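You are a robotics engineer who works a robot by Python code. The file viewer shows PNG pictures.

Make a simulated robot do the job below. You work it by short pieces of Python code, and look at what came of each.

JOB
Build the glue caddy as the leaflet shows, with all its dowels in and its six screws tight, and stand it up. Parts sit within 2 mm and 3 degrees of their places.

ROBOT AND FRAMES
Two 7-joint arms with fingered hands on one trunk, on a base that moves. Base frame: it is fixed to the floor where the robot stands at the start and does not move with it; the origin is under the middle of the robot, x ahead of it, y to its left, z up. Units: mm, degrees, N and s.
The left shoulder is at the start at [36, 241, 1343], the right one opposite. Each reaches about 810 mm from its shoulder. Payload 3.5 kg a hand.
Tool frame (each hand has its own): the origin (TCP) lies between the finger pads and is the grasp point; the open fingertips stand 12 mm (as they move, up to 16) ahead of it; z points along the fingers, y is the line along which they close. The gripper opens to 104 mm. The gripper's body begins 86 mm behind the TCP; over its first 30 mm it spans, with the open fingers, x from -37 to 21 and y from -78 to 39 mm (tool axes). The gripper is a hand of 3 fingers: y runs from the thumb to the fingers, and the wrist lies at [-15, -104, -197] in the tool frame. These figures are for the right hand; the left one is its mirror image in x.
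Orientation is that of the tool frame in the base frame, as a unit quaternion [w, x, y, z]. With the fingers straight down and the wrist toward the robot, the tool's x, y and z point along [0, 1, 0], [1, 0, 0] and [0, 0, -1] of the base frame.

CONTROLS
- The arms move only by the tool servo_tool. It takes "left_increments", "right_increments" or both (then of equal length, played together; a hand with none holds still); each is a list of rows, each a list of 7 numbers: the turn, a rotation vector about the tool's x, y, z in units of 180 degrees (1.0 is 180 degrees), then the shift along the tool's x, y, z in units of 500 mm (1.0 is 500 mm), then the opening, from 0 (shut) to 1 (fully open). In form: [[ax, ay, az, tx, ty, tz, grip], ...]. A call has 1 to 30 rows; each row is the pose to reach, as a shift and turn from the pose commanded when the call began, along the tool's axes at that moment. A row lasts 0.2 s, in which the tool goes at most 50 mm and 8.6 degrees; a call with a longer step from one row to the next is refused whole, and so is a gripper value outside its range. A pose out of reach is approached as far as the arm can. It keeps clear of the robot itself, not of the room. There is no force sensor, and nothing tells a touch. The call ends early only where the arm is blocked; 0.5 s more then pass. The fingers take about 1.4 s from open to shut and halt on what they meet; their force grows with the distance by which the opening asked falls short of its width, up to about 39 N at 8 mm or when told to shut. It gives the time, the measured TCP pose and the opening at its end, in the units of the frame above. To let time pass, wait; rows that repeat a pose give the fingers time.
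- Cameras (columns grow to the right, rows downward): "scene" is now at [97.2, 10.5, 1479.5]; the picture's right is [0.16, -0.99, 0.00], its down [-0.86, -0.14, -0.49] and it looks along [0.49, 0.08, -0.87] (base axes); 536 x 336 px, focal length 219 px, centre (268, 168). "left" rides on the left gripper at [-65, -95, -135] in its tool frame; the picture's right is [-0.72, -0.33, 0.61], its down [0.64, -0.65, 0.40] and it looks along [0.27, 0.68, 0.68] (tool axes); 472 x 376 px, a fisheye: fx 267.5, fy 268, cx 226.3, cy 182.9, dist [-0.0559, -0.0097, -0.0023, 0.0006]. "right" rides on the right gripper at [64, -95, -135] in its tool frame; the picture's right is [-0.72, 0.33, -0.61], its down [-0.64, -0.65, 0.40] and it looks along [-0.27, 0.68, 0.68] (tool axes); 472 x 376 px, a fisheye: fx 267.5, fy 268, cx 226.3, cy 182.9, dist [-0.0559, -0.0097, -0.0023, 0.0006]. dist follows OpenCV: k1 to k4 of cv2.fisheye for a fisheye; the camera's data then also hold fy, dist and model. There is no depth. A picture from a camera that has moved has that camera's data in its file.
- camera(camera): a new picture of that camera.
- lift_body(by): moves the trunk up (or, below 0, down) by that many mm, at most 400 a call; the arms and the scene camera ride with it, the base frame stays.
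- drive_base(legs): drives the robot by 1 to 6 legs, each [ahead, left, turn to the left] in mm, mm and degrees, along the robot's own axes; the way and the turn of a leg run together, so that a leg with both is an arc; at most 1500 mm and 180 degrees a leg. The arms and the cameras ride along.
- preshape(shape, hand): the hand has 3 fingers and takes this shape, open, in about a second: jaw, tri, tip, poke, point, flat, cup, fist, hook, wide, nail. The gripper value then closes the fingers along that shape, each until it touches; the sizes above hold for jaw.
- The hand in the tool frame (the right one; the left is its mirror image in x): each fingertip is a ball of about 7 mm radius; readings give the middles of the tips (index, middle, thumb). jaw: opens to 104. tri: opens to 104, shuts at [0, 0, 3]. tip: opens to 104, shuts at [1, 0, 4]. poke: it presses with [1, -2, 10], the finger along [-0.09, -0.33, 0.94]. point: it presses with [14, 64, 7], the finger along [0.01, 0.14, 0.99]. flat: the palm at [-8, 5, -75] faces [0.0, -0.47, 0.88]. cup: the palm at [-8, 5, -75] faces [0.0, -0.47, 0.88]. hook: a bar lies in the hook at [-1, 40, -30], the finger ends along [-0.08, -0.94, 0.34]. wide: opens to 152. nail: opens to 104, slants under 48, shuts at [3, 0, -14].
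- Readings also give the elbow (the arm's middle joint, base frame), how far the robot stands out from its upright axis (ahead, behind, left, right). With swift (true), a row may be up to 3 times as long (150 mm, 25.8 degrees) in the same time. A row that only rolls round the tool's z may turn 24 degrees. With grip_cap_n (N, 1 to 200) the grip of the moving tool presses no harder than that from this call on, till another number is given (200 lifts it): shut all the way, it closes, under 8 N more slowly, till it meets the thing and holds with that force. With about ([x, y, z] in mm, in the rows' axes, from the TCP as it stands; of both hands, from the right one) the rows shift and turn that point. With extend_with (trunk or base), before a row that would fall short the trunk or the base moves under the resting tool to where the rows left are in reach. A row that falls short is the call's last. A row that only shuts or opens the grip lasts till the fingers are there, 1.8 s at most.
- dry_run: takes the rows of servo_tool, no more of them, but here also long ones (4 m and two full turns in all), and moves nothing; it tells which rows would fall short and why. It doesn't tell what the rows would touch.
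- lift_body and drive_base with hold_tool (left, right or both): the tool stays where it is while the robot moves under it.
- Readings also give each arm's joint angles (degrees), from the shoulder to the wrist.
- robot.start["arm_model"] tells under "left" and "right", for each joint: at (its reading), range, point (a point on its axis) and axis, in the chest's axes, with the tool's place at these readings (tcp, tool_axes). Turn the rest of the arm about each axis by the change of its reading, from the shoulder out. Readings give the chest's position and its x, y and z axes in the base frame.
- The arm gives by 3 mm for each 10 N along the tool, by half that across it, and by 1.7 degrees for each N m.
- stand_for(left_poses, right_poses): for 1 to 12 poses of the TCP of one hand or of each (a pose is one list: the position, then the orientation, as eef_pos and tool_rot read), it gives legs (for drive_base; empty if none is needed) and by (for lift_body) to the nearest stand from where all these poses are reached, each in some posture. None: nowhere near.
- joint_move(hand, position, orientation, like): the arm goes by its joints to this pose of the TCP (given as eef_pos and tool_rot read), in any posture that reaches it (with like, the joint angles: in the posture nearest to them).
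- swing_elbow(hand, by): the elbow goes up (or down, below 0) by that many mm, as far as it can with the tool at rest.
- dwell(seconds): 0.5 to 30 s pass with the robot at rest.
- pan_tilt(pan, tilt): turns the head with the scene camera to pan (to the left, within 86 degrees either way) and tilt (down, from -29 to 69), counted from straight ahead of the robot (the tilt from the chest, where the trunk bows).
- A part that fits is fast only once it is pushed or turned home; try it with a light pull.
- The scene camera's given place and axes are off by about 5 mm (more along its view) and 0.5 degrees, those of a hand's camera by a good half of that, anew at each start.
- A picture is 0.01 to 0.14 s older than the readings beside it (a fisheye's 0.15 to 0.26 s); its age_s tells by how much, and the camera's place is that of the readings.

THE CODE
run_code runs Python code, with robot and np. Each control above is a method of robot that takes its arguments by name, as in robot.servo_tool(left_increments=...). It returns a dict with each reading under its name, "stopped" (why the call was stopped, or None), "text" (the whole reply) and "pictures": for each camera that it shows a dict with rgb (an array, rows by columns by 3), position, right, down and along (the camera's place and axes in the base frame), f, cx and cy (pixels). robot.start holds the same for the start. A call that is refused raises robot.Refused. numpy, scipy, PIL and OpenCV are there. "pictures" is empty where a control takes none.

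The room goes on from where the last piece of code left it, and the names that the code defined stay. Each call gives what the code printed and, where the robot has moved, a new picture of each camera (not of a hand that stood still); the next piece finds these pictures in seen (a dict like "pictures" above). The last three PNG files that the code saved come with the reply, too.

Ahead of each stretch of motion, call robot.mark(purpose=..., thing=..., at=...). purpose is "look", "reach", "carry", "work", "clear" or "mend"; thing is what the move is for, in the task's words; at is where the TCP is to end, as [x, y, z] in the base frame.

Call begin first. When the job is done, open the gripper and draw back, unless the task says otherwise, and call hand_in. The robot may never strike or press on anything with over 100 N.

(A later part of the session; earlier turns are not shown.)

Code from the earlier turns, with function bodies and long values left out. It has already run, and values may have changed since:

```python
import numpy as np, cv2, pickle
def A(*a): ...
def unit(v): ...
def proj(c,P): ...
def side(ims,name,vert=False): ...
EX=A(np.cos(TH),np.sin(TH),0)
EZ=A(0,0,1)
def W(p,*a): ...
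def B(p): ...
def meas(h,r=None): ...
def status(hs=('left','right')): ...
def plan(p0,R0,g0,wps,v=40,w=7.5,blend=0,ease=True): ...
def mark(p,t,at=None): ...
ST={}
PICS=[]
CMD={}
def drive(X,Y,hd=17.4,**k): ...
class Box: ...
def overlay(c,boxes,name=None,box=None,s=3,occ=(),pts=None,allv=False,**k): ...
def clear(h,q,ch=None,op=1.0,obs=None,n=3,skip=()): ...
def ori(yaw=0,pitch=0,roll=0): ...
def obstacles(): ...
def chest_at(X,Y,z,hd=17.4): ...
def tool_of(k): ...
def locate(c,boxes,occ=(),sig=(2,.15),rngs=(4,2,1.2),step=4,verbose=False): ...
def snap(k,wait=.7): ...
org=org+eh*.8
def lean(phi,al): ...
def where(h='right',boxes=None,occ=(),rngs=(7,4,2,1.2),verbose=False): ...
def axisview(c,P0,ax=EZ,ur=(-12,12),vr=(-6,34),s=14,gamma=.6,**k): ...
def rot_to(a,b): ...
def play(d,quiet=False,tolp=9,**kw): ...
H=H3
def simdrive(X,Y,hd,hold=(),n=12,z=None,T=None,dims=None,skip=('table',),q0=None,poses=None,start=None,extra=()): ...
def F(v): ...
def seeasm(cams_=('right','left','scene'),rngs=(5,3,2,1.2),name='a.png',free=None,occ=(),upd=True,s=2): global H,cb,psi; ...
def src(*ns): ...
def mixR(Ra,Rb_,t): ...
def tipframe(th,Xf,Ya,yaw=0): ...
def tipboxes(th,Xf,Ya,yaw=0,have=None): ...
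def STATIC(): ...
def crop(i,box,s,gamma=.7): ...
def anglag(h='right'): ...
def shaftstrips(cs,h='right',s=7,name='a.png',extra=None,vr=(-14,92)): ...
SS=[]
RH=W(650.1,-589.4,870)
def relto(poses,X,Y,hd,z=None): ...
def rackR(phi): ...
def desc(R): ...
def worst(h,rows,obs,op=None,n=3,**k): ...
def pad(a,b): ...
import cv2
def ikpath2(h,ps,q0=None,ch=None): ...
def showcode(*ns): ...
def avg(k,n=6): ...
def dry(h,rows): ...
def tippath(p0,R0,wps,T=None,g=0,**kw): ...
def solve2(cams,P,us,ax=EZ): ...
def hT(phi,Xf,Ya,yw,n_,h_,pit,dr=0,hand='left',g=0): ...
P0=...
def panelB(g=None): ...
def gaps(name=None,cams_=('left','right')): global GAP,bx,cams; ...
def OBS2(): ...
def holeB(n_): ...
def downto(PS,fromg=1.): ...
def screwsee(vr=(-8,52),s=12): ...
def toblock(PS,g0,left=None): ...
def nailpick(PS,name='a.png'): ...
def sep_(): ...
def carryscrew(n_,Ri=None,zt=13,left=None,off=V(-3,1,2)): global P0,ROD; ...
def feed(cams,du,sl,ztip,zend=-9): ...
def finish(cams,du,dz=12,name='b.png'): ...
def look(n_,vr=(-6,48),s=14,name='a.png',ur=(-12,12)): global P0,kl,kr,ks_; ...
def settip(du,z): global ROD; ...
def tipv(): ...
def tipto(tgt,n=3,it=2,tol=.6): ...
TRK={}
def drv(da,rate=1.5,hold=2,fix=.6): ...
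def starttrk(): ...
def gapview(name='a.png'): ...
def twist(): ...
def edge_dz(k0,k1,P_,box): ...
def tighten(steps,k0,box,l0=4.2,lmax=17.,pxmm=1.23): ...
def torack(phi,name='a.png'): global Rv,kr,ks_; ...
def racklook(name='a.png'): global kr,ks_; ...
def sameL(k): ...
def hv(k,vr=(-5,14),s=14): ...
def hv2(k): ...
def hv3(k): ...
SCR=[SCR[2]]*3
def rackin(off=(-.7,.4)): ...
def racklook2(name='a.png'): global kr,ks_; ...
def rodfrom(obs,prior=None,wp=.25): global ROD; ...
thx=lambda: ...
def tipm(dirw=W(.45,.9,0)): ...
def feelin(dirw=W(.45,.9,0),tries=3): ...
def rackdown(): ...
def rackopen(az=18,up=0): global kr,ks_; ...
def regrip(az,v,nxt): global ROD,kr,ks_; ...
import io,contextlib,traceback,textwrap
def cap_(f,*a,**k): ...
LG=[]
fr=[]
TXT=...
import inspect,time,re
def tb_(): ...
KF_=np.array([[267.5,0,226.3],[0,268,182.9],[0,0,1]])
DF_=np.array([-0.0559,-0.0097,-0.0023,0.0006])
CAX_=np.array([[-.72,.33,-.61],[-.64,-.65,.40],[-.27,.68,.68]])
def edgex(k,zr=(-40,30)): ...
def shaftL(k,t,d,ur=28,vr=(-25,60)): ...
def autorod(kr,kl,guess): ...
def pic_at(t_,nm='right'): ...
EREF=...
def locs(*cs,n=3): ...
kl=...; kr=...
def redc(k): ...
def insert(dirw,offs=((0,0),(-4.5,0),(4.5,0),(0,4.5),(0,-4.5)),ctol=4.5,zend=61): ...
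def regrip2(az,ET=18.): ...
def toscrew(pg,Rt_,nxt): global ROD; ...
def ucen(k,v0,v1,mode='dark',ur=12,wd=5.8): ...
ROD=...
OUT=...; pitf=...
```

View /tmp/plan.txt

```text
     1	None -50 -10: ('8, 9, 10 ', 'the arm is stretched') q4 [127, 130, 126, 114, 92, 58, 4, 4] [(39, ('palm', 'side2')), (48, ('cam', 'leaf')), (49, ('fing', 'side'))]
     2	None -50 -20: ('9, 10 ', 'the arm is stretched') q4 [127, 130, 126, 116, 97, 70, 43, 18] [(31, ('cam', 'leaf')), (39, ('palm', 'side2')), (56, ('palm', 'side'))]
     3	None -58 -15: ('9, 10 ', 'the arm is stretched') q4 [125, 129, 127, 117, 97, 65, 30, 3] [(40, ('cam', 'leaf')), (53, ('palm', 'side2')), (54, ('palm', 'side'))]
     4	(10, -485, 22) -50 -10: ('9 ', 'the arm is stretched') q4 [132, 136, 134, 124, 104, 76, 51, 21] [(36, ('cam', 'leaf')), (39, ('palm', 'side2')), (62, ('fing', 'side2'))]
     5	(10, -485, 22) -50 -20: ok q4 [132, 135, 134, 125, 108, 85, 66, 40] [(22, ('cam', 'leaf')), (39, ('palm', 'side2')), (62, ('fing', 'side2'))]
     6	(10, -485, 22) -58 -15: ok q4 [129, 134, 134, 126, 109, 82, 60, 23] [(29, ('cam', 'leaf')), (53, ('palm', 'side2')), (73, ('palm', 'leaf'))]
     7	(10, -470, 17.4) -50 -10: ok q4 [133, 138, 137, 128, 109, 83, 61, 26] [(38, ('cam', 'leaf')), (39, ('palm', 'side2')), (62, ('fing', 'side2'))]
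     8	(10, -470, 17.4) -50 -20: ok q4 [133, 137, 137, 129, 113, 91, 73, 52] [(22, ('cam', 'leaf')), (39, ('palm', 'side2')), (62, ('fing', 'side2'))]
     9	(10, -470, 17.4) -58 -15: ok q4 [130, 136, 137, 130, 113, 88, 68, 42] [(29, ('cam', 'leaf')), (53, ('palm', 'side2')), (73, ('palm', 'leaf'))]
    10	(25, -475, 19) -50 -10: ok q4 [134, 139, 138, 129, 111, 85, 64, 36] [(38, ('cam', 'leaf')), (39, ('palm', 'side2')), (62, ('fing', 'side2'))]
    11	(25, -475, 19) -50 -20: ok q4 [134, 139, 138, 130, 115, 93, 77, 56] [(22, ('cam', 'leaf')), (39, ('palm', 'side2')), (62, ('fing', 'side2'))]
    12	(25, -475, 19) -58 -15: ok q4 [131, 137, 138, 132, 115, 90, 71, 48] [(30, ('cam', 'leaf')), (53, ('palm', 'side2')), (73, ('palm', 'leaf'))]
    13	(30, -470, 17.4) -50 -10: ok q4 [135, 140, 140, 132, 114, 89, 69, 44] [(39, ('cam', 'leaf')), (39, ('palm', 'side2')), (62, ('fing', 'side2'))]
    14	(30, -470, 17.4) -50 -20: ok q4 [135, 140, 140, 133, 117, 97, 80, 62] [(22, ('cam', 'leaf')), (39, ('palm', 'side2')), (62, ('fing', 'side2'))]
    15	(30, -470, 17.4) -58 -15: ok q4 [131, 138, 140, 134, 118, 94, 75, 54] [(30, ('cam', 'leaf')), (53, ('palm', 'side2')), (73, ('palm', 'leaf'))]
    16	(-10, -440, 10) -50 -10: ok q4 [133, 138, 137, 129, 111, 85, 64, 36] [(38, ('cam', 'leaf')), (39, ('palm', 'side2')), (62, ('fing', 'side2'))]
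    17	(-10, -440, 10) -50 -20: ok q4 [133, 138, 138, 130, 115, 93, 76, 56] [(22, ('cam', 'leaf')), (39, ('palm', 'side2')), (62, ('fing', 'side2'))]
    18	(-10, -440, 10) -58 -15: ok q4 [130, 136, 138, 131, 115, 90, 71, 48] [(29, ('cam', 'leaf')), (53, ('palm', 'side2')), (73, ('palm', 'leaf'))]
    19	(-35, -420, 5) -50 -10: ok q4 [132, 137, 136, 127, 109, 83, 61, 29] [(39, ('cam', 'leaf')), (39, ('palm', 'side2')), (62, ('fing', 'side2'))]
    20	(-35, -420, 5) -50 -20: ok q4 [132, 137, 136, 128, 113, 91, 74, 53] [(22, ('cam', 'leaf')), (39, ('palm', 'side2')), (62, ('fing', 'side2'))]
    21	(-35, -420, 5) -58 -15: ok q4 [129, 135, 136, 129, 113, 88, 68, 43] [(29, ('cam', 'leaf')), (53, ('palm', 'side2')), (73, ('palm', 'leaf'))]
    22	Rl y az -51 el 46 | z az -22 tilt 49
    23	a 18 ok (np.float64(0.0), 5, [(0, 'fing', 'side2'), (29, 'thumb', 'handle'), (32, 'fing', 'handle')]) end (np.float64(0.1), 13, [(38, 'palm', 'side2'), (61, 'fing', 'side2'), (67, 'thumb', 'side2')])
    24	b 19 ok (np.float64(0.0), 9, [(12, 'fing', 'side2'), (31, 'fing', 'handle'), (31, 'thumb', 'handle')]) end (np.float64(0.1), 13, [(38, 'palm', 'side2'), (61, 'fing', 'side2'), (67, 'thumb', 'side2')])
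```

```python
fr=[]; tight=False
def errs(zt,zh):
    global kr,kl
    kr,kl=locs('right','left',n=2); a=ucen(kr,zt+12,zt+32,'sat',ur=9); b=ucen(kr,zh-6.5,zh-.5,'sat',ur=4,wd=7); c=ucen(kl,zt+9,zt+27,ur=9); d=ucen(kl,zh-2.3,zh-.5,ur=4,wd=7)
    e=np.array([a[0]+.34-b[0] if min(a[1],b[1])>18 else 0.,c[0]+.37-d[0] if min(c[1],d[1])>18 else 0.]); print('  errs',e.round(1),a,b,c,d,twist()); return e
def align(zt=22):
    for i in range(4):
        e=errs(zt,19.5)
        if np.abs(e).max()<.95: return True
        m=solve2((kr,kl),P0,tuple(e))*A(1,1,0); pc,Rc=CMD['right']; play({'right':[(pc-m*f_*.95,Rc,0) for f_ in (.7,1,1)]},quiet=True)
    return np.abs(errs(zt,19.5)).max()<1.6
def stp(da,**k):
    (dn,ld),_=cap_(drv,da,**k); fr.append(snap('left')); tw=twist(); us_=ucen(sameL(fr[-1]),27,44,ur=11)
    print(f"{da:.1f}: dn {dn:.1f} ld {ld:.1f} tw {tw[0]} th {tw[1][2][0]} az {anglag('right')[2]:.1f} u {us_[0]}"); return dn,ld,us_[0]
try:
    settip((2.3,-.3),33); HD=P0+solve2((kr,kl),P0,(.2,-.1))+EZ*19.5
    mark('work','screw',HD+EZ*150); tipto(HD+EZ*2.5,n=4,it=2); ok=False
    for tr in range(3):
        if not align(): print('not aligned'); break
        kl0=kl; starttrk(); fr.append(kl); pA=CMD['right'][0].copy(); mark('work','screw',pA-EZ*46)
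        dn,ld,u_=stp(6.5,rate=2,hold=1,fix=0)
        if abs(u_)<3:
            dn,ld,u_=stp(5)
            if abs(u_)<3 and ld<2.5: dn,ld,u_=stp(3)
            if abs(u_)<3 and ld>2.5: ok=True; break
        pc,Rc=CMD['right']; play({'right':[(pc+(pA-pc)*f_,Rc,0) for f_ in (.4,.8,1,1)]},quiet=True,tolp=40); e=edgex(snap('right')); print('retry',e.round(2),twist())
        if e[0]>24 or abs(twist()[0])>30: break
    still=0
    for i in range(20):
        if not ok or abs(twist()[0])>44 or abs(thx())>29 or still>=2 or dn>38: break
        da=4. if ld<11 else float(np.clip(18.8-ld,.6,2.5)); d0=dn; l_=ld
        dn,ld,u_=stp(da,fix=.6 if ld<13 else .3)
        if ld<l_-6 or abs(u_)>4.5: ok=False
        still=still+1 if (ld>17.5 and dn-d0<.6) else 0
        if ld>20: break
    if fr:
        tight=bool(ok and ld>15.5 and dn>21); pc,Rc=CMD['right']; e=max(0,ld-2.)
        if e>0: play({'right':[(pc+EZ*e*f_,Rc,0) for f_ in (.35,.7,1)]},quiet=True,tolp=40)
        fr.append(avg(snap('left'),3))
    print('ok',ok,'tight',tight,twist())
    if ok:
        k,p,R=where('right',STATIC()+[panelB()]); ROD=(R.T@(P0+EZ*max(-3.2,20-dn)-p),ROD[1]); print('ROD in screw',ROD[0].round(1))
        pc,Rc=CMD['right']; mark('clear','screw',pc+EZ*30); play({'right':[(pc+EZ*z_,Rc,0) for z_ in (3,8,15,23,29,31,31)]},quiet=True)
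        kr,kl,ks_=locs('right','left','scene'); krH,klH=kr,kl; p,R=tool_of(kr); zt=(p+R@ROD[0]-P0)[2]; ft=A(ST['r']['right_fingertips']); gc=((ft[0]+ft[1])/2+ft[2])/2*A(1,1,0)
        a=ucen(kr,zt+12,zt+32,'sat'); c=ucen(kl,zt+9,zt+27); print('shaft',round(zt,1),a,c)
        if min(a[1],c[1])>18:
            m_=R.T@(P0+solve2((kr,kl),P0,(a[0],c[0]))+EZ*(zt+20)-p); dd=unit(gc-m_); r0=m_-dd*20
            if np.linalg.norm(r0-ROD[0])<16: ROD=(r0,dd)
        ROD=(ROD[0],unit(gc-ROD[0])); print('ROD',ROD[0].round(1),ROD[1].round(3),twist())
        try:
            shaftstrips([kr,kl,ks_],vr=(-16,90),s=7,name='/tmp/r1.png'); gaps(None,('left','right','scene'))
            ims=[axisview(kl,P0,EZ,ur=(-14,14),vr=(-10,14),s=20,pts=[])[0]]
            for n_ in ('sH','sR'): uv=proj(kr,holeB(n_)); ims.append(crop(kr,(int(uv[0]-12),int(uv[1]-12),int(uv[0]+12),int(uv[1]+12)),20,.7))
            side(ims,'/tmp/r2.png'); side([crop(kl,(260,0,472,330),4,.7)],'/tmp/r5.png')
        except Exception: tb_()
        p0,R0=CMD['right']; VOx=W(2.6,1.5,3.2); tz=max(1122,(p0+R0@ROD[0])[2])
        for yw_ in ((60,55,50,45,40) if tight else (0,)):
            Rv=rackR(yw_); rows=tippath(p0,R0,[(W(490,-510,tz),mixR(R0,Rv,.4),0),(W(600,-568,1005),mixR(R0,Rv,.85),0),(RH-VOx+EZ*46,Rv,0),(RH-VOx+EZ*14,Rv,0)],v=30,w=6.5,blend=25)
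            d1=dry('right',rows+[(rows[-1][0]-EZ*82+W(6,0,0),Rv,0)]); print(yw_,d1)
            if d1=='ok': break
        tc=min(min(o.dist(A([r_[0]+r_[1]@ROD[0]]))[0] for o in OBS2() if o.name not in('red','rack')) for r_ in rows); print(len(rows),round(tc),desc(Rv)); assert d1=='ok' and tc>15
        mark('carry','driver',rows[-1][0]); play({'right':rows+rows[-1:]},quiet=True); t=racklook2('/tmp/r3.png')
    else: look('sH',vr=(-6,50),s=12,name='/tmp/r3.png'); print(edgex(kr))
except Exception: tb_()
try: side([axisview(sameL(k),P0,EZ,ur=(-6,6),vr=(-6,30),s=8,pts=[])[0] for k in fr[-19:]],'/tmp/r4.png')
except Exception: tb_()
status()
```

```text
ROD [  0.8  -3.  149.6]
tip err [ 0.6  0.8 -0.5]
  errs [0. 5.] (-3.36, 82.0) (-1.94, 12.9) (4.62, 64.5) (-0.04, 82.8) (8, [[7, 25], [-7, 27], [-3, -24]])
  errs [-5.1  1.8] (-5.56, 73.8) (-0.14, 18.7) (1.45, 58.9) (-0.02, 86.6) (8, [[7, 25], [-7, 27], [-2, -25]])
  errs [ 2.1 -6.7] (1.76, 30.4) (-0.02, 67.3) (-7.05, 67.0) (-0.01, 83.3) (-6, [[0, 25], [-11, 24], [4, -25]])
  errs [2.6 0.2] (2.49, 52.5) (0.19, 64.0) (-0.13, 67.1) (-0.0, 88.0) (4, [[2, 26], [-10, 26], [-4, -25]])
  errs [ 2.5 -1. ] (2.11, 57.9) (-0.02, 63.6) (-1.28, 68.9) (0.07, 86.5) (4, [[2, 26], [-10, 26], [-4, -25]])
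not aligned
ok False tight False (4, [[2, 26], [-10, 26], [-4, -25]])
model tip [ 1.1 -0.1 21.6] dir [-0.01  0.01  1.  ] lag [-1.7  2.6  4.5] vis-cmd [-2.3  2.1  3.2] ang [-0.4  0.3  0.2] [[1.9, 25.5], [-10.1, 26.4], [-3.9, -24.9]]
   right u [-0.65 -0.76  0.  ] cam [ 82. -71. 306.]
   left u [ 0.9  -0.43  0.  ] cam [ 94. 197.  40.]
[12.21  0.02  1.07]
Traceback (most recent call last):
  File "code994", line 65, in <module>
    try: side([axisview(sameL(k),P0,EZ,ur=(-6,6),vr=(-6,30),s=8,pts=[])[0] for k in fr[-19:]],'/tmp/r4.png')
         ~~~~^^^^^^^^^^^^^^^^^^^^^^^^^^^^^^^^^^^^^^^^^^^^^^^^^^^^^^^^^^^^^^^^^^^^^^^^^^^^^^^^^^^^^^^^^^^^^^^
  File "<string>", line 95, in side
ValueError: max() iterable argument is empty

left bench [ 363.6  -208.79 1122.6 ] off [-0.95  1.56  0.4 ] ang [ 0.03 -0.02  0.3 ] open 20.3 q [-9.1, 36.3, 7.5, 126.1, 90.5, -38.8, -60.8] elbow [ -80.  -79. 1100.]
right bench [ 283.36 -366.19 1257.8 ] off [1.69 2.55 4.49] ang [-0.38  0.35  0.24] open 29.3 q [102.8, 17.1, -76.2, 119.6, 82.6, -71.9, 43.7] elbow [ 369. -728. 1401.]
t 2111.5 robot bench [  -9.05 -500.39] head 29.1 chest z 1341.4 stopped None
at 2112 s; pictures: scene, right, r3.png
```

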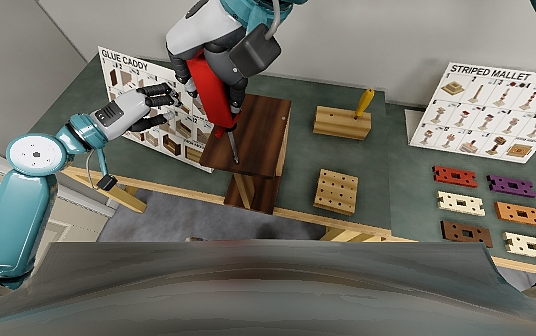

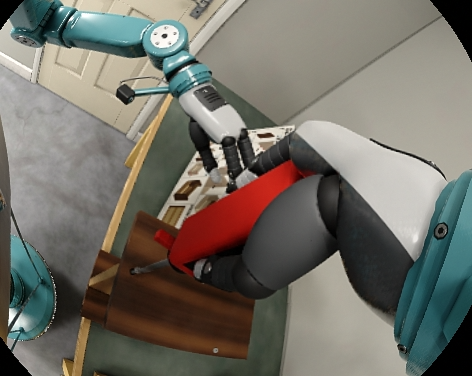

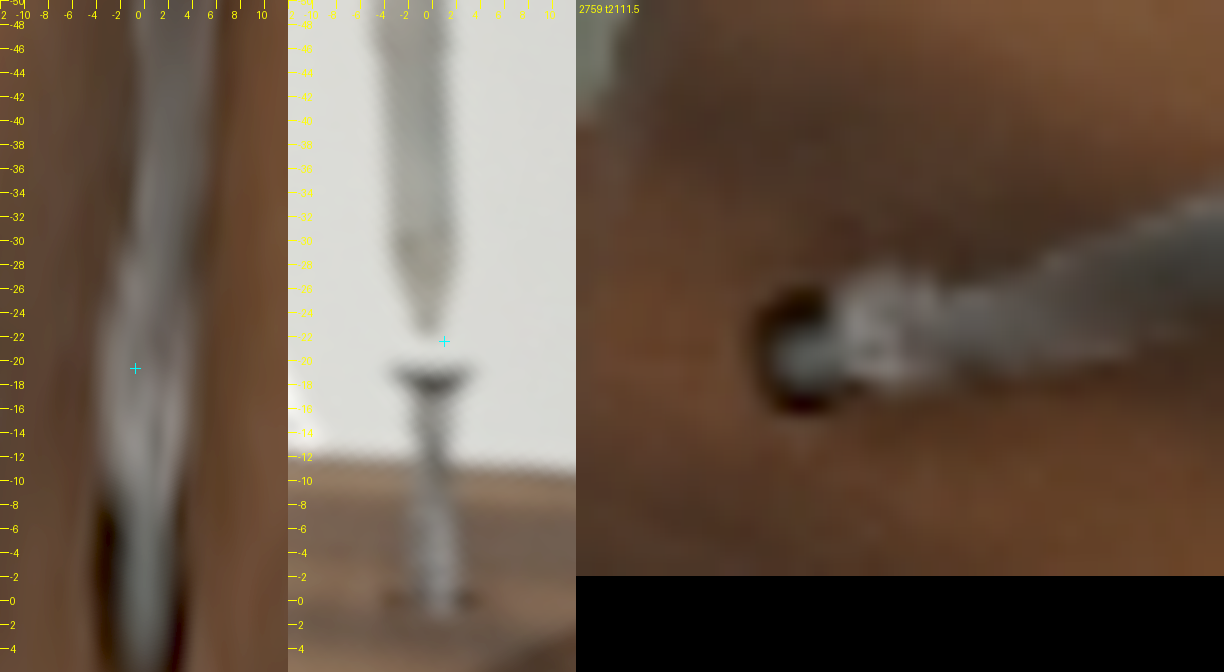

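```python
fr=[]; tight=False; ok=False; CAP=200
def slopes(zt):
    a1=ucen(kr,zt+12,zt+26,'sat',ur=10); a2=ucen(kr,zt+30,zt+46,'sat',ur=11); c1=ucen(kl,zt+9,zt+21,ur=10); c2=ucen(kl,zt+25,zt+41,ur=11)
    sr=float(np.clip((a2[0]-a1[0])/19,-.08,.08)) if min(a1[1],a2[1])>18 else 0.; sl=float(np.clip((c2[0]-c1[0])/18,-.08,.08)) if min(c1[1],c2[1])>18 else 0.
    return a1,c1,sr,sl
def errs(zt):
    global kr,kl
    kr,kl=locs('right','left',n=2); a1,c1,sr,sl=slopes(zt); d=ucen(kl,12.5,15.5,ur=4,wd=3.5)
    e=np.array([a1[0]-sr*19*.8-.1 if a1[1]>15 else 0.,c1[0]-sl*15*.8-(d[0] if d[1]>18 else 0)]); print('  errs',e.round(1),a1,round(sr,2),round(sl,2),twist()); return e
def align(zt=22):
    for i in range(6):
        e=errs(zt)
        if np.abs(e).max()<(1.1 if i<2 else 1.6): return True
        m=solve2((kr,kl),P0,tuple(e))*A(1,1,0); pc,Rc=CMD['right']; play({'right':[(pc-m*f_,Rc,0) for f_ in (.8,1)]},quiet=True)
    return False
def stp(da,rate=1.5,hold=2,fix=.6,ex=0):
    pc,Rc=CMD['right']; n=max(1,int(round(abs(da)/rate))); p1=pc-EZ*da-(TRK['now']-TRK['p'])*A(1,1,0)*fix+ex
    play({'right':[(pc+(p1-pc)*f_,Rc,0) for f_ in list(np.linspace(0,1,n+1)[1:])+[1]*hold]},quiet=True,tolp=40,grip_cap_n=CAP)
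    p=meas('right')[0]+TRK['vo']; TRK['now']=p; ld=(p-CMD['right'][0])[2]-TRK['l0']; dn=TRK['p'][2]-p[2]; fr.append(snap('left')); tw=twist(); us_=ucen(sameL(fr[-1]),27,44,ur=11)
    print(f"{da:.1f}: dn {dn:.1f} ld {ld:.1f} tw {tw[0]} th {tw[1][2][0]} az {anglag('right')[2]:.1f} u {us_[0]}"); return dn,ld,us_[0]
try:
    dn=ld=0
    for tr in range(5):
        ex=-solve2((kr,kl),P0,(1.1,-.3))*A(1,1,0) if tr==0 else 0
        if tr and not align(): print('not aligned'); continue
        kl0=kl; starttrk(); TRK['vo']=TRK['p']-meas('right')[0]; TRK['now']=TRK['p'].copy(); TRK['p']=TRK['p']+ex; fr.append(kl); pA,RA=CMD['right']; pA=pA+ex; mark('work','screw',pA-EZ*46)
        dn,ld,u_=stp(7.5,rate=2.5,hold=1,fix=0,ex=ex)
        if abs(u_)<3.8:
            dn,ld,u_=stp(4.5,fix=0)
            if abs(u_)<3.8 and ld<2.5: dn,ld,u_=stp(3.5,fix=0)
            if abs(u_)<3.8 and ld>2.5:
                try:
                    kr,kl=locs('right','left',n=1); a1,c1,sr,sl=slopes(22); m=solve2((kr,kl),P0,(sr,sl))*A(1,1,0)*.8; print('lean',F(m).round(3),a1,c1)
                    if np.linalg.norm(m)>.025:
                        m=m*min(1,.065/np.linalg.norm(m)); pc,Rc=CMD['right']; T_=pc+Rc@ROD[0]; Qs=[rot_to(unit(EZ+m*f_),EZ) for f_ in (.3,.7,1)]
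                        rows=[(T_+Q_@(pc-T_)-EZ*z_,Q_@Rc,0) for Q_,z_ in zip(Qs,(.7,1.4,2))]
                        if dry('right',rows+[(rows[-1][0]-EZ*36,rows[-1][1],0)])=='ok':
                            play({'right':rows},quiet=True,tolp=40); sh_=(rows[-1][0]-pc)*A(1,1,0); TRK['p']=TRK['p']+sh_; TRK['now']=TRK['now']+sh_
                except Exception: tb_()
                dn,ld,u_=stp(3.5)
                if abs(u_)<3.8 and ld>2.5: CAP=200; dn,ld,u_=stp(4)
                if abs(u_)<3.8 and ld>2.5 and not (ld>11.5 and dn<9): ok=True; break
        pc,Rc=CMD['right']; up_=max(0,pA[2]-pc[2]); play({'right':[(pc+EZ*up_*f_,Rc,0) for f_ in (.4,.8,1)]},quiet=True,tolp=40)
        CAP=28; play({'right':[CMD['right']+(0,)]*4},quiet=True,grip_cap_n=28); e=edgex(snap('right')); print('retry',e.round(2),twist())
        if e[0]>25 or abs(twist()[0])>30: break
    still=0
    for i in range(20):
        if not ok or abs(twist()[0])>45 or abs(thx())>30 or still>=2 or dn>38: break
        da=4. if ld<11 else float(np.clip(18.8-ld,.6,2.5)); d0=dn; l_=ld
        dn,ld,u_=stp(da,fix=.6 if ld<13 else .3,hold=3)
        if ld<l_-6.5 or abs(u_)>5.5: ok=False
        still=still+1 if (ld>17.5 and dn-d0<.5) else 0
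        if ld>20: break
    tight=bool(ok and ld>15.5 and dn>21); pc,Rc=CMD['right']; e=max(0,(meas('right')[0]+TRK['vo']-pc)[2]-TRK['l0']-2.)
    if e>0: play({'right':[(pc+EZ*e*f_,Rc,0) for f_ in (.35,.7,1)]},quiet=True,tolp=40)
    fr.append(avg(snap('left'),3)); print('ok',ok,'tight',tight,twist())
    if ok:
        k,p,R=where('right',STATIC()+[panelB()]); ROD=(R.T@(P0+EZ*(-3.2 if tight else max(-3.2,22-dn))-p),ROD[1]); print('ROD in screw',ROD[0].round(1))
        pc,Rc=CMD['right']; mark('clear','screw',pc+EZ*30); play({'right':[(pc+EZ*z_,Rc,0) for z_ in (3,8,15,23,29,31,31)]},quiet=True)
        kr,kl,ks_=locs('right','left','scene'); krH,klH=kr,kl; p,R=tool_of(kr); zt=(p+R@ROD[0]-P0)[2]; ft=A(ST['r']['right_fingertips']); gc=((ft[0]+ft[1])/2+ft[2])/2*A(1,1,0)
        a=ucen(kr,zt+12,zt+32,'sat'); c=ucen(kl,zt+9,zt+27); print('shaft',round(zt,1),a,c)
        if min(a[1],c[1])>18:
            m_=R.T@(P0+solve2((kr,kl),P0,(a[0],c[0]))+EZ*(zt+20)-p); dd=unit(gc-m_); r0=m_-dd*20
            if np.linalg.norm(r0-ROD[0])<16: ROD=(r0,dd)
        ROD=(ROD[0],unit(gc-ROD[0])); print('ROD',ROD[0].round(1),ROD[1].round(3),twist())
        try:
            shaftstrips([kr,kl,ks_],vr=(-16,90),s=7,name='/tmp/r1.png'); gaps(None,('left','right','scene'))
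            ims=[axisview(kl,P0,EZ,ur=(-14,14),vr=(-10,14),s=20,pts=[])[0]]
            for n_ in ('sH','sR'): uv=proj(kr,holeB(n_)); ims.append(crop(kr,(int(uv[0]-12),int(uv[1]-12),int(uv[0]+12),int(uv[1]+12)),20,.7))
            side([crop(kl,(260,0,472,330),4,.7)],'/tmp/r5.png'); side(ims,'/tmp/r2.png')
        except Exception: tb_()
        p0,R0=CMD['right']; VOx=W(2.6,1.5,3.2); tz=max(1122,(p0+R0@ROD[0])[2])
        for yw_ in ((60,55,50,45,40) if tight else (0,)):
            Rv=rackR(yw_); rows=tippath(p0,R0,[(W(490,-510,tz),mixR(R0,Rv,.4),0),(W(600,-568,1005),mixR(R0,Rv,.85),0),(RH-VOx+EZ*46,Rv,0),(RH-VOx+EZ*14,Rv,0)],v=30,w=6.5,blend=25)
            d1=dry('right',rows+[(rows[-1][0]-EZ*82+W(6,0,0),Rv,0)]); print(yw_,d1)
            if d1=='ok': break
        tc=min(min(o.dist(A([r_[0]+r_[1]@ROD[0]]))[0] for o in OBS2() if o.name not in('red','rack')) for r_ in rows); print(len(rows),round(tc),desc(Rv)); assert d1=='ok' and tc>15
        mark('carry','driver',rows[-1][0]); play({'right':rows+rows[-1:]},quiet=True); t=racklook2('/tmp/r3.png')
        Pk=P0; P0=RH
        try: print('rack ucen',[ucen(kr,a_,a_+16,ur=14) for a_ in (30,50)],edgex(kr).round(2))
        finally: P0=Pk
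    else: look('sH',vr=(-6,50),s=12,name='/tmp/r3.png'); print(edgex(kr))
except Exception: tb_()
try: side([axisview(sameL(k),P0,EZ,ur=(-6,6),vr=(-6,30),s=8,pts=[])[0] for k in fr[-19:]],'/tmp/r4.png')
except Exception: tb_()
status()
```

```text
7.5: dn 4.5 ld 3.0 tw -5 th -2 az 0.2 u -1.18
4.5: dn 7.2 ld 4.8 tw -2 th -2 az 0.5 u -1.47
lean [-0.05 -0.    0.  ] (-0.79, 30.3) (-1.02, 73.6)
3.5: dn 11.8 ld 5.8 tw 4 th 0 az 0.3 u -0.76
4.0: dn 15.1 ld 6.5 tw 8 th -7 az 0.6 u -1.04
4.0: dn 16.9 ld 8.7 tw 22 th -10 az 0.7 u -1.28
4.0: dn 20.2 ld 9.4 tw 14 th -7 az 0.7 u -1.35
4.0: dn 23.7 ld 9.9 tw 20 th -14 az 0.8 u -2.41
4.0: dn 26.5 ld 11.1 tw 22 th -15 az 1.1 u -2.88
2.5: dn 29.1 ld 11.0 tw 29 th -16 az 1.1 u -2.93
2.5: dn 30.7 ld 11.9 tw 29 th -17 az 1.3 u -3.14
2.5: dn 31.0 ld 14.1 tw 33 th -19 az 1.8 u -3.47
2.5: dn 31.0 ld 16.6 tw 33 th -19 az 1.6 u -3.83
2.2: dn 31.1 ld 18.7 tw 33 th -19 az 1.7 u -4.04
0.6: dn 30.2 ld 20.2 tw 33 th -19 az 1.6 u -3.98
ok True tight True (30, [[6, 21], [-9, 29], [-16, -24]])
ROD in screw [ -0.2  -8.3 146. ]
shaft 23.6 (8.26, 42.1) (-1.07, 63.7)
ROD [ -2.   -7.7 146. ] [-0.05  0.06 -1.  ] (26, [[6, 21], [-10, 28], [-17, -24]])
gaps rR,rL,hd [-0.2 -0.6 -0.9] xy [-0.5 -0.4]
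60 ok
21 22 y az 60 el 3 | z az 17 tilt 4
model tip-hole [ 0.5 -2.4 16.1] (32, [[8, 18], [-9, 28], [-18, -24]]) 27.3
[array([ 0.39, -0.92,  0.  ]), array([-0.19, -0.98,  0.  ])] [array([ 0.38,  0.16, -0.91]), array([ 0.67, -0.13, -0.73])]
rack ucen [(5.44, 22.9), (13.9, 64.4)] [8.04 0.01 0.42]
left bench [ 364.3 -208.9 1122.6] off [-0.25  1.44  0.4 ] ang [-0.03  0.04  0.09] open 20.3 q [-9.1, 36.1, 7.5, 126.0, 90.5, -39.0, -61.0] elbow [ -82.  -81. 1100.]
right bench [ 641.35 -586.21 1029.6 ] off [2.47 0.3  2.87] ang [-0.2  -0.17  0.18] open 27.3 q [72.0, 35.9, -74.9, 61.2, 92.3, -47.5, -33.6] elbow [ 347. -825. 1256.]
t 2144.1 robot bench [  -9.05 -500.39] head 29.1 chest z 1344.4 stopped None
at 2144 s; pictures: scene, right, r2.png, r3.png, r4.png
```

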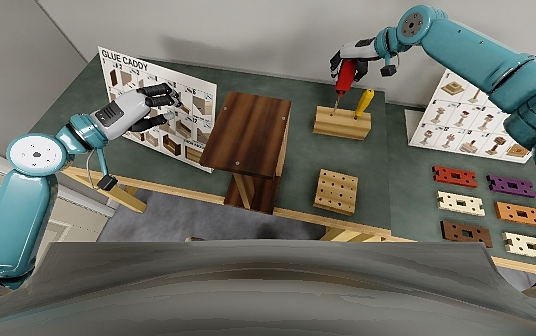

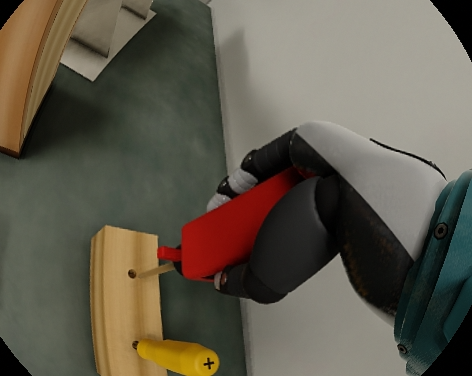

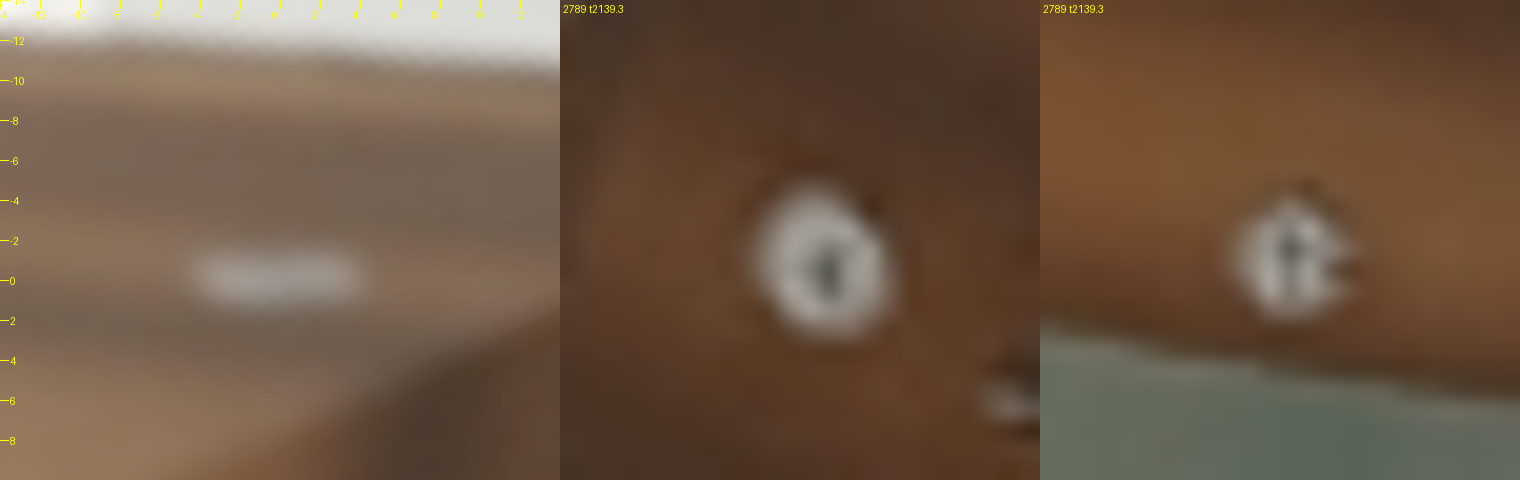

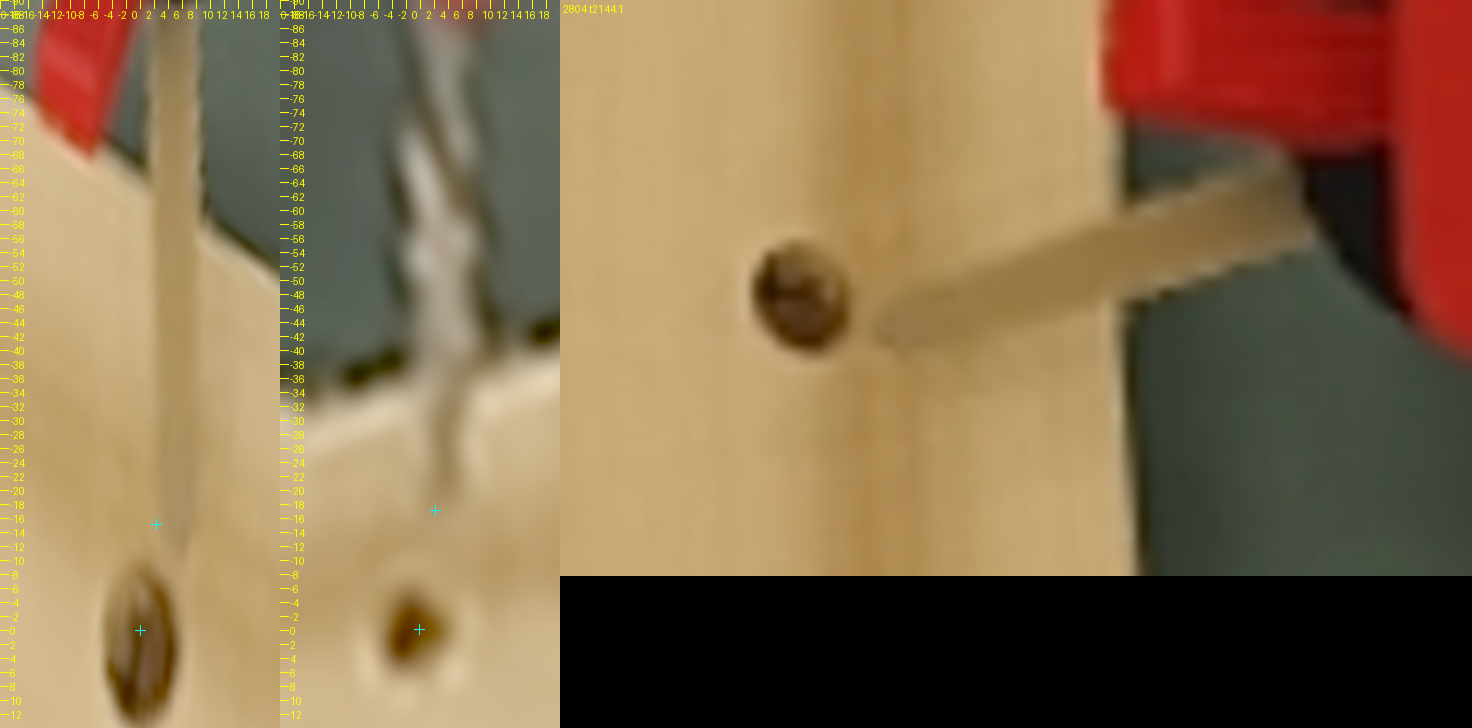

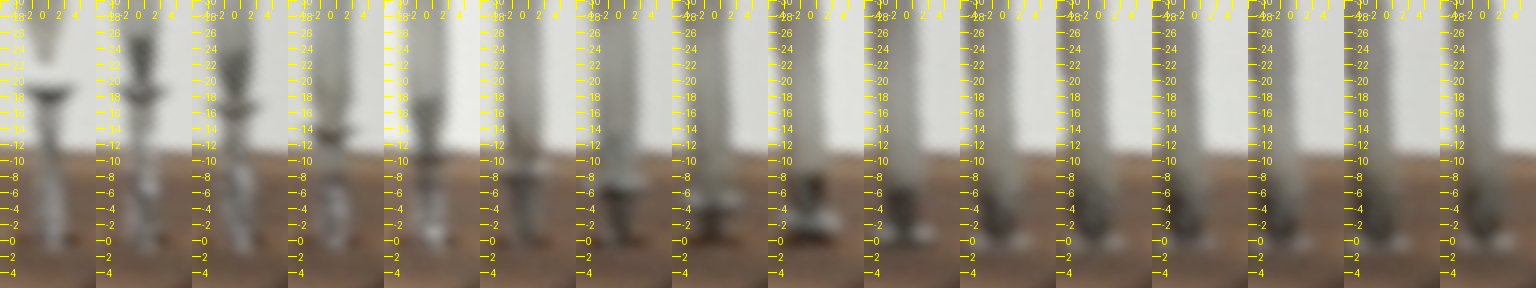

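```python
try:
    t=rodfrom(((5.5,13.5,4.7,80),(3.9,17,3.2,80)),prior=(None,ROD[1])); p,R=tool_of(kr); mark('carry','driver',CMD['right'][0]-EZ*73)
    IN=insert(2*(.9*R[:,0]+.45*R[:,1])*A(1,1,0),offs=((0,0),(-4.5,0),(4.5,0),(0,4.5),(0,-4.5),(-5,5),(5,-5),(5,5),(-5,-5)),ctol=14,zend=60); print('IN',IN)
    if IN:
        p0,R0=CMD['right']; pu=p0+EZ*100; mark('clear','driver',pu)
        rows=[(p0,R0,.4),(p0,R0,.6),(p0,R0,.78)]+plan(p0,R0,.78,[(pu,R0,.78)],v=20); assert dry('right',rows)=='ok'
        play({'right':rows},quiet=True,grip_cap_n=200)
        side([crop(avg(snap('right'),2),(40,120,340,376),3,.8),crop(avg(snap('scene'),3),(300,40,400,150),7,.8)],'/tmp/s1.png')
        pr,Rr=CMD['right']; rowsR=None
        for pe in (W(480,-640,1110),W(520,-640,1110),W(520,-600,1130)):
            rr_=plan(pr,Rr,.78,[(pr+EZ*28-EX*12,Rr,.7),(pe,ori(55),.5)],v=24,w=6,blend=20); w_=worst('right',rr_[2:],OBS2(),op=.6); d1=dry('right',rr_); print('R',d1,w_)
            if d1=='ok' and w_[2][0][0]>12: rowsR=rr_; break
        pl,Rl=CMD['left']; pgL,RgL,_=hT(90,477.5,-371.5,-.7,140,190,-52); pre=pgL+W(-42,0,14); best=None
        for w1,f1,w2 in ((W(290,-188,1060),.7,W(238,-262,966)),(W(285,-185,1040),.75,W(240,-255,955)),(W(300,-190,1040),.7,W(236,-250,960)),(W(280,-195,1065),.6,W(235,-258,975))):
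            rl_=plan(pl,Rl,.2,[(w1,mixR(Rl,RgL,f1),.3),(w2,RgL,.36),(pre,RgL,.4)],v=24,w=7,blend=14); w_=worst('left',rl_,OBS2(),op=.4); d1=dry('left',rl_+[(pgL,RgL,.4)]); print('L',d1,w_)
            if d1=='ok' and (best is None or w_[2][0][0]>best[0]): best=(w_[2][0][0],rl_)
            if best and best[0]>=20: break
        assert rowsR and best and best[0]>12
        a_,b_=pad(best[1],rowsR); mark('reach','caddy handle',pgL); play({'left':a_,'right':b_},quiet=True)
        cl=simdrive(25,-475,19,hold=('left',),extra=[panelB()])
        if cl>10: drive(25,-475,19,hold_tool='left'); print(ST['r']['text'].split('\n')[0][:200])
        cams=cap_(seeasm,name=None,free=dict(AX=3,AY=3,Aa=3),occ=[panelB()],rngs=(10,6,4,2,1.2))[0]; print({k_:round(float(H[k_]),1) for k_ in ('AX','AY','Aa')})
        kr,kl,ks_=cams; print('left vis',B(tool_of(kl)[0]).round(1),'meas',B(meas('left')[0]).round(1),'pre',B(pre).round(1))
        side([overlay(c_,STATIC()+[panelB()],None,s=2,gamma=.7) for c_ in (kl,kr)],'/tmp/s2.png'); side([overlay(ks_,STATIC()+[panelB()],None,s=3,gamma=.8)],'/tmp/s3.png')
        Xf,Ya,yw=H['AX']+105,H['AY'],H['Aa']; arc=[hT(f_,Xf,Ya,yw,140,190,pitf(f_,-52,-11)) for f_ in (90,80,65,50,35,20,10,0)]; print(dry('left',arc+[(arc[-1][0]+W(-15,0,50),arc[-1][1],.4)]))
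        print([(o.name,B(o.c).round(1).tolist()) for o in STATIC()][:9],B(org).round(1))
    else: racklook2('/tmp/s1.png')
except Exception: tb_()
status()
```

```text
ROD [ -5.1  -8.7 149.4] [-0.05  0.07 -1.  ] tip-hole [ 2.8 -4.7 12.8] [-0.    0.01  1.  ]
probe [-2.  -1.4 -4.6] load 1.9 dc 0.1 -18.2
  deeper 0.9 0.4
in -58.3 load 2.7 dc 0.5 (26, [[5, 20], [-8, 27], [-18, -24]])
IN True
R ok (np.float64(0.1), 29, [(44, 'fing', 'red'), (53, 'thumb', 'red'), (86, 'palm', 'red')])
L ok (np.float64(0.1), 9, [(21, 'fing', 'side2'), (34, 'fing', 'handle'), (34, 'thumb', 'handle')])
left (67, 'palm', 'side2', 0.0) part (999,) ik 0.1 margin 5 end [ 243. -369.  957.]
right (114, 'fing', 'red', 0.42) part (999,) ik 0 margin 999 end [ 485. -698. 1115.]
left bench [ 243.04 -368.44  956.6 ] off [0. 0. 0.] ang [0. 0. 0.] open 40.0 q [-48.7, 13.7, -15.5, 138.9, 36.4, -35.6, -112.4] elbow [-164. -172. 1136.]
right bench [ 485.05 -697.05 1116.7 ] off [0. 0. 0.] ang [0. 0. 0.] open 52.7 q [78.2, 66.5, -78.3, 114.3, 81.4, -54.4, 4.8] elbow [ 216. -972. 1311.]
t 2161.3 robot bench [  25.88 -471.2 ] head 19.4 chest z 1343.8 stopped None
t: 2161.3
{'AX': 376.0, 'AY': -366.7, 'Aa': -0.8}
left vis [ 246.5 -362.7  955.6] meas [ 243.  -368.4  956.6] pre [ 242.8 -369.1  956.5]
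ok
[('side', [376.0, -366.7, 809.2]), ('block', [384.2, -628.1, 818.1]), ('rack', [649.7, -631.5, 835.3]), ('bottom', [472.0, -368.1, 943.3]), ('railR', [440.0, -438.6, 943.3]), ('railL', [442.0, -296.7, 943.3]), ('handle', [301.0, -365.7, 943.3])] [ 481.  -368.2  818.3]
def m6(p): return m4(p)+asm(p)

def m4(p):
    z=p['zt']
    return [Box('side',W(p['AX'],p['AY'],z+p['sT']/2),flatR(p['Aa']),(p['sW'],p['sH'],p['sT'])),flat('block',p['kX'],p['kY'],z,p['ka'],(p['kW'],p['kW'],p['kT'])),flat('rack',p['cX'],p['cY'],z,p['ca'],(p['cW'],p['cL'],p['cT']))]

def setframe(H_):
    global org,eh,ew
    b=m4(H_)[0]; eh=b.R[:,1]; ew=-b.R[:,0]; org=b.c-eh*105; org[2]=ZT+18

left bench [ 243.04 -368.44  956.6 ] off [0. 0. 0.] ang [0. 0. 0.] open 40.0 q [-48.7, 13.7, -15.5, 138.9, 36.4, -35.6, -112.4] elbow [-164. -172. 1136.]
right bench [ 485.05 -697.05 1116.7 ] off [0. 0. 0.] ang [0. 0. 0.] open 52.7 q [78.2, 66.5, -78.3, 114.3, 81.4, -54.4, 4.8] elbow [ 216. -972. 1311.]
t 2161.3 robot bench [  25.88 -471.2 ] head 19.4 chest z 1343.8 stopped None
at 2161 s; pictures: scene, right, left, s1.png, s2.png, s3.png
```

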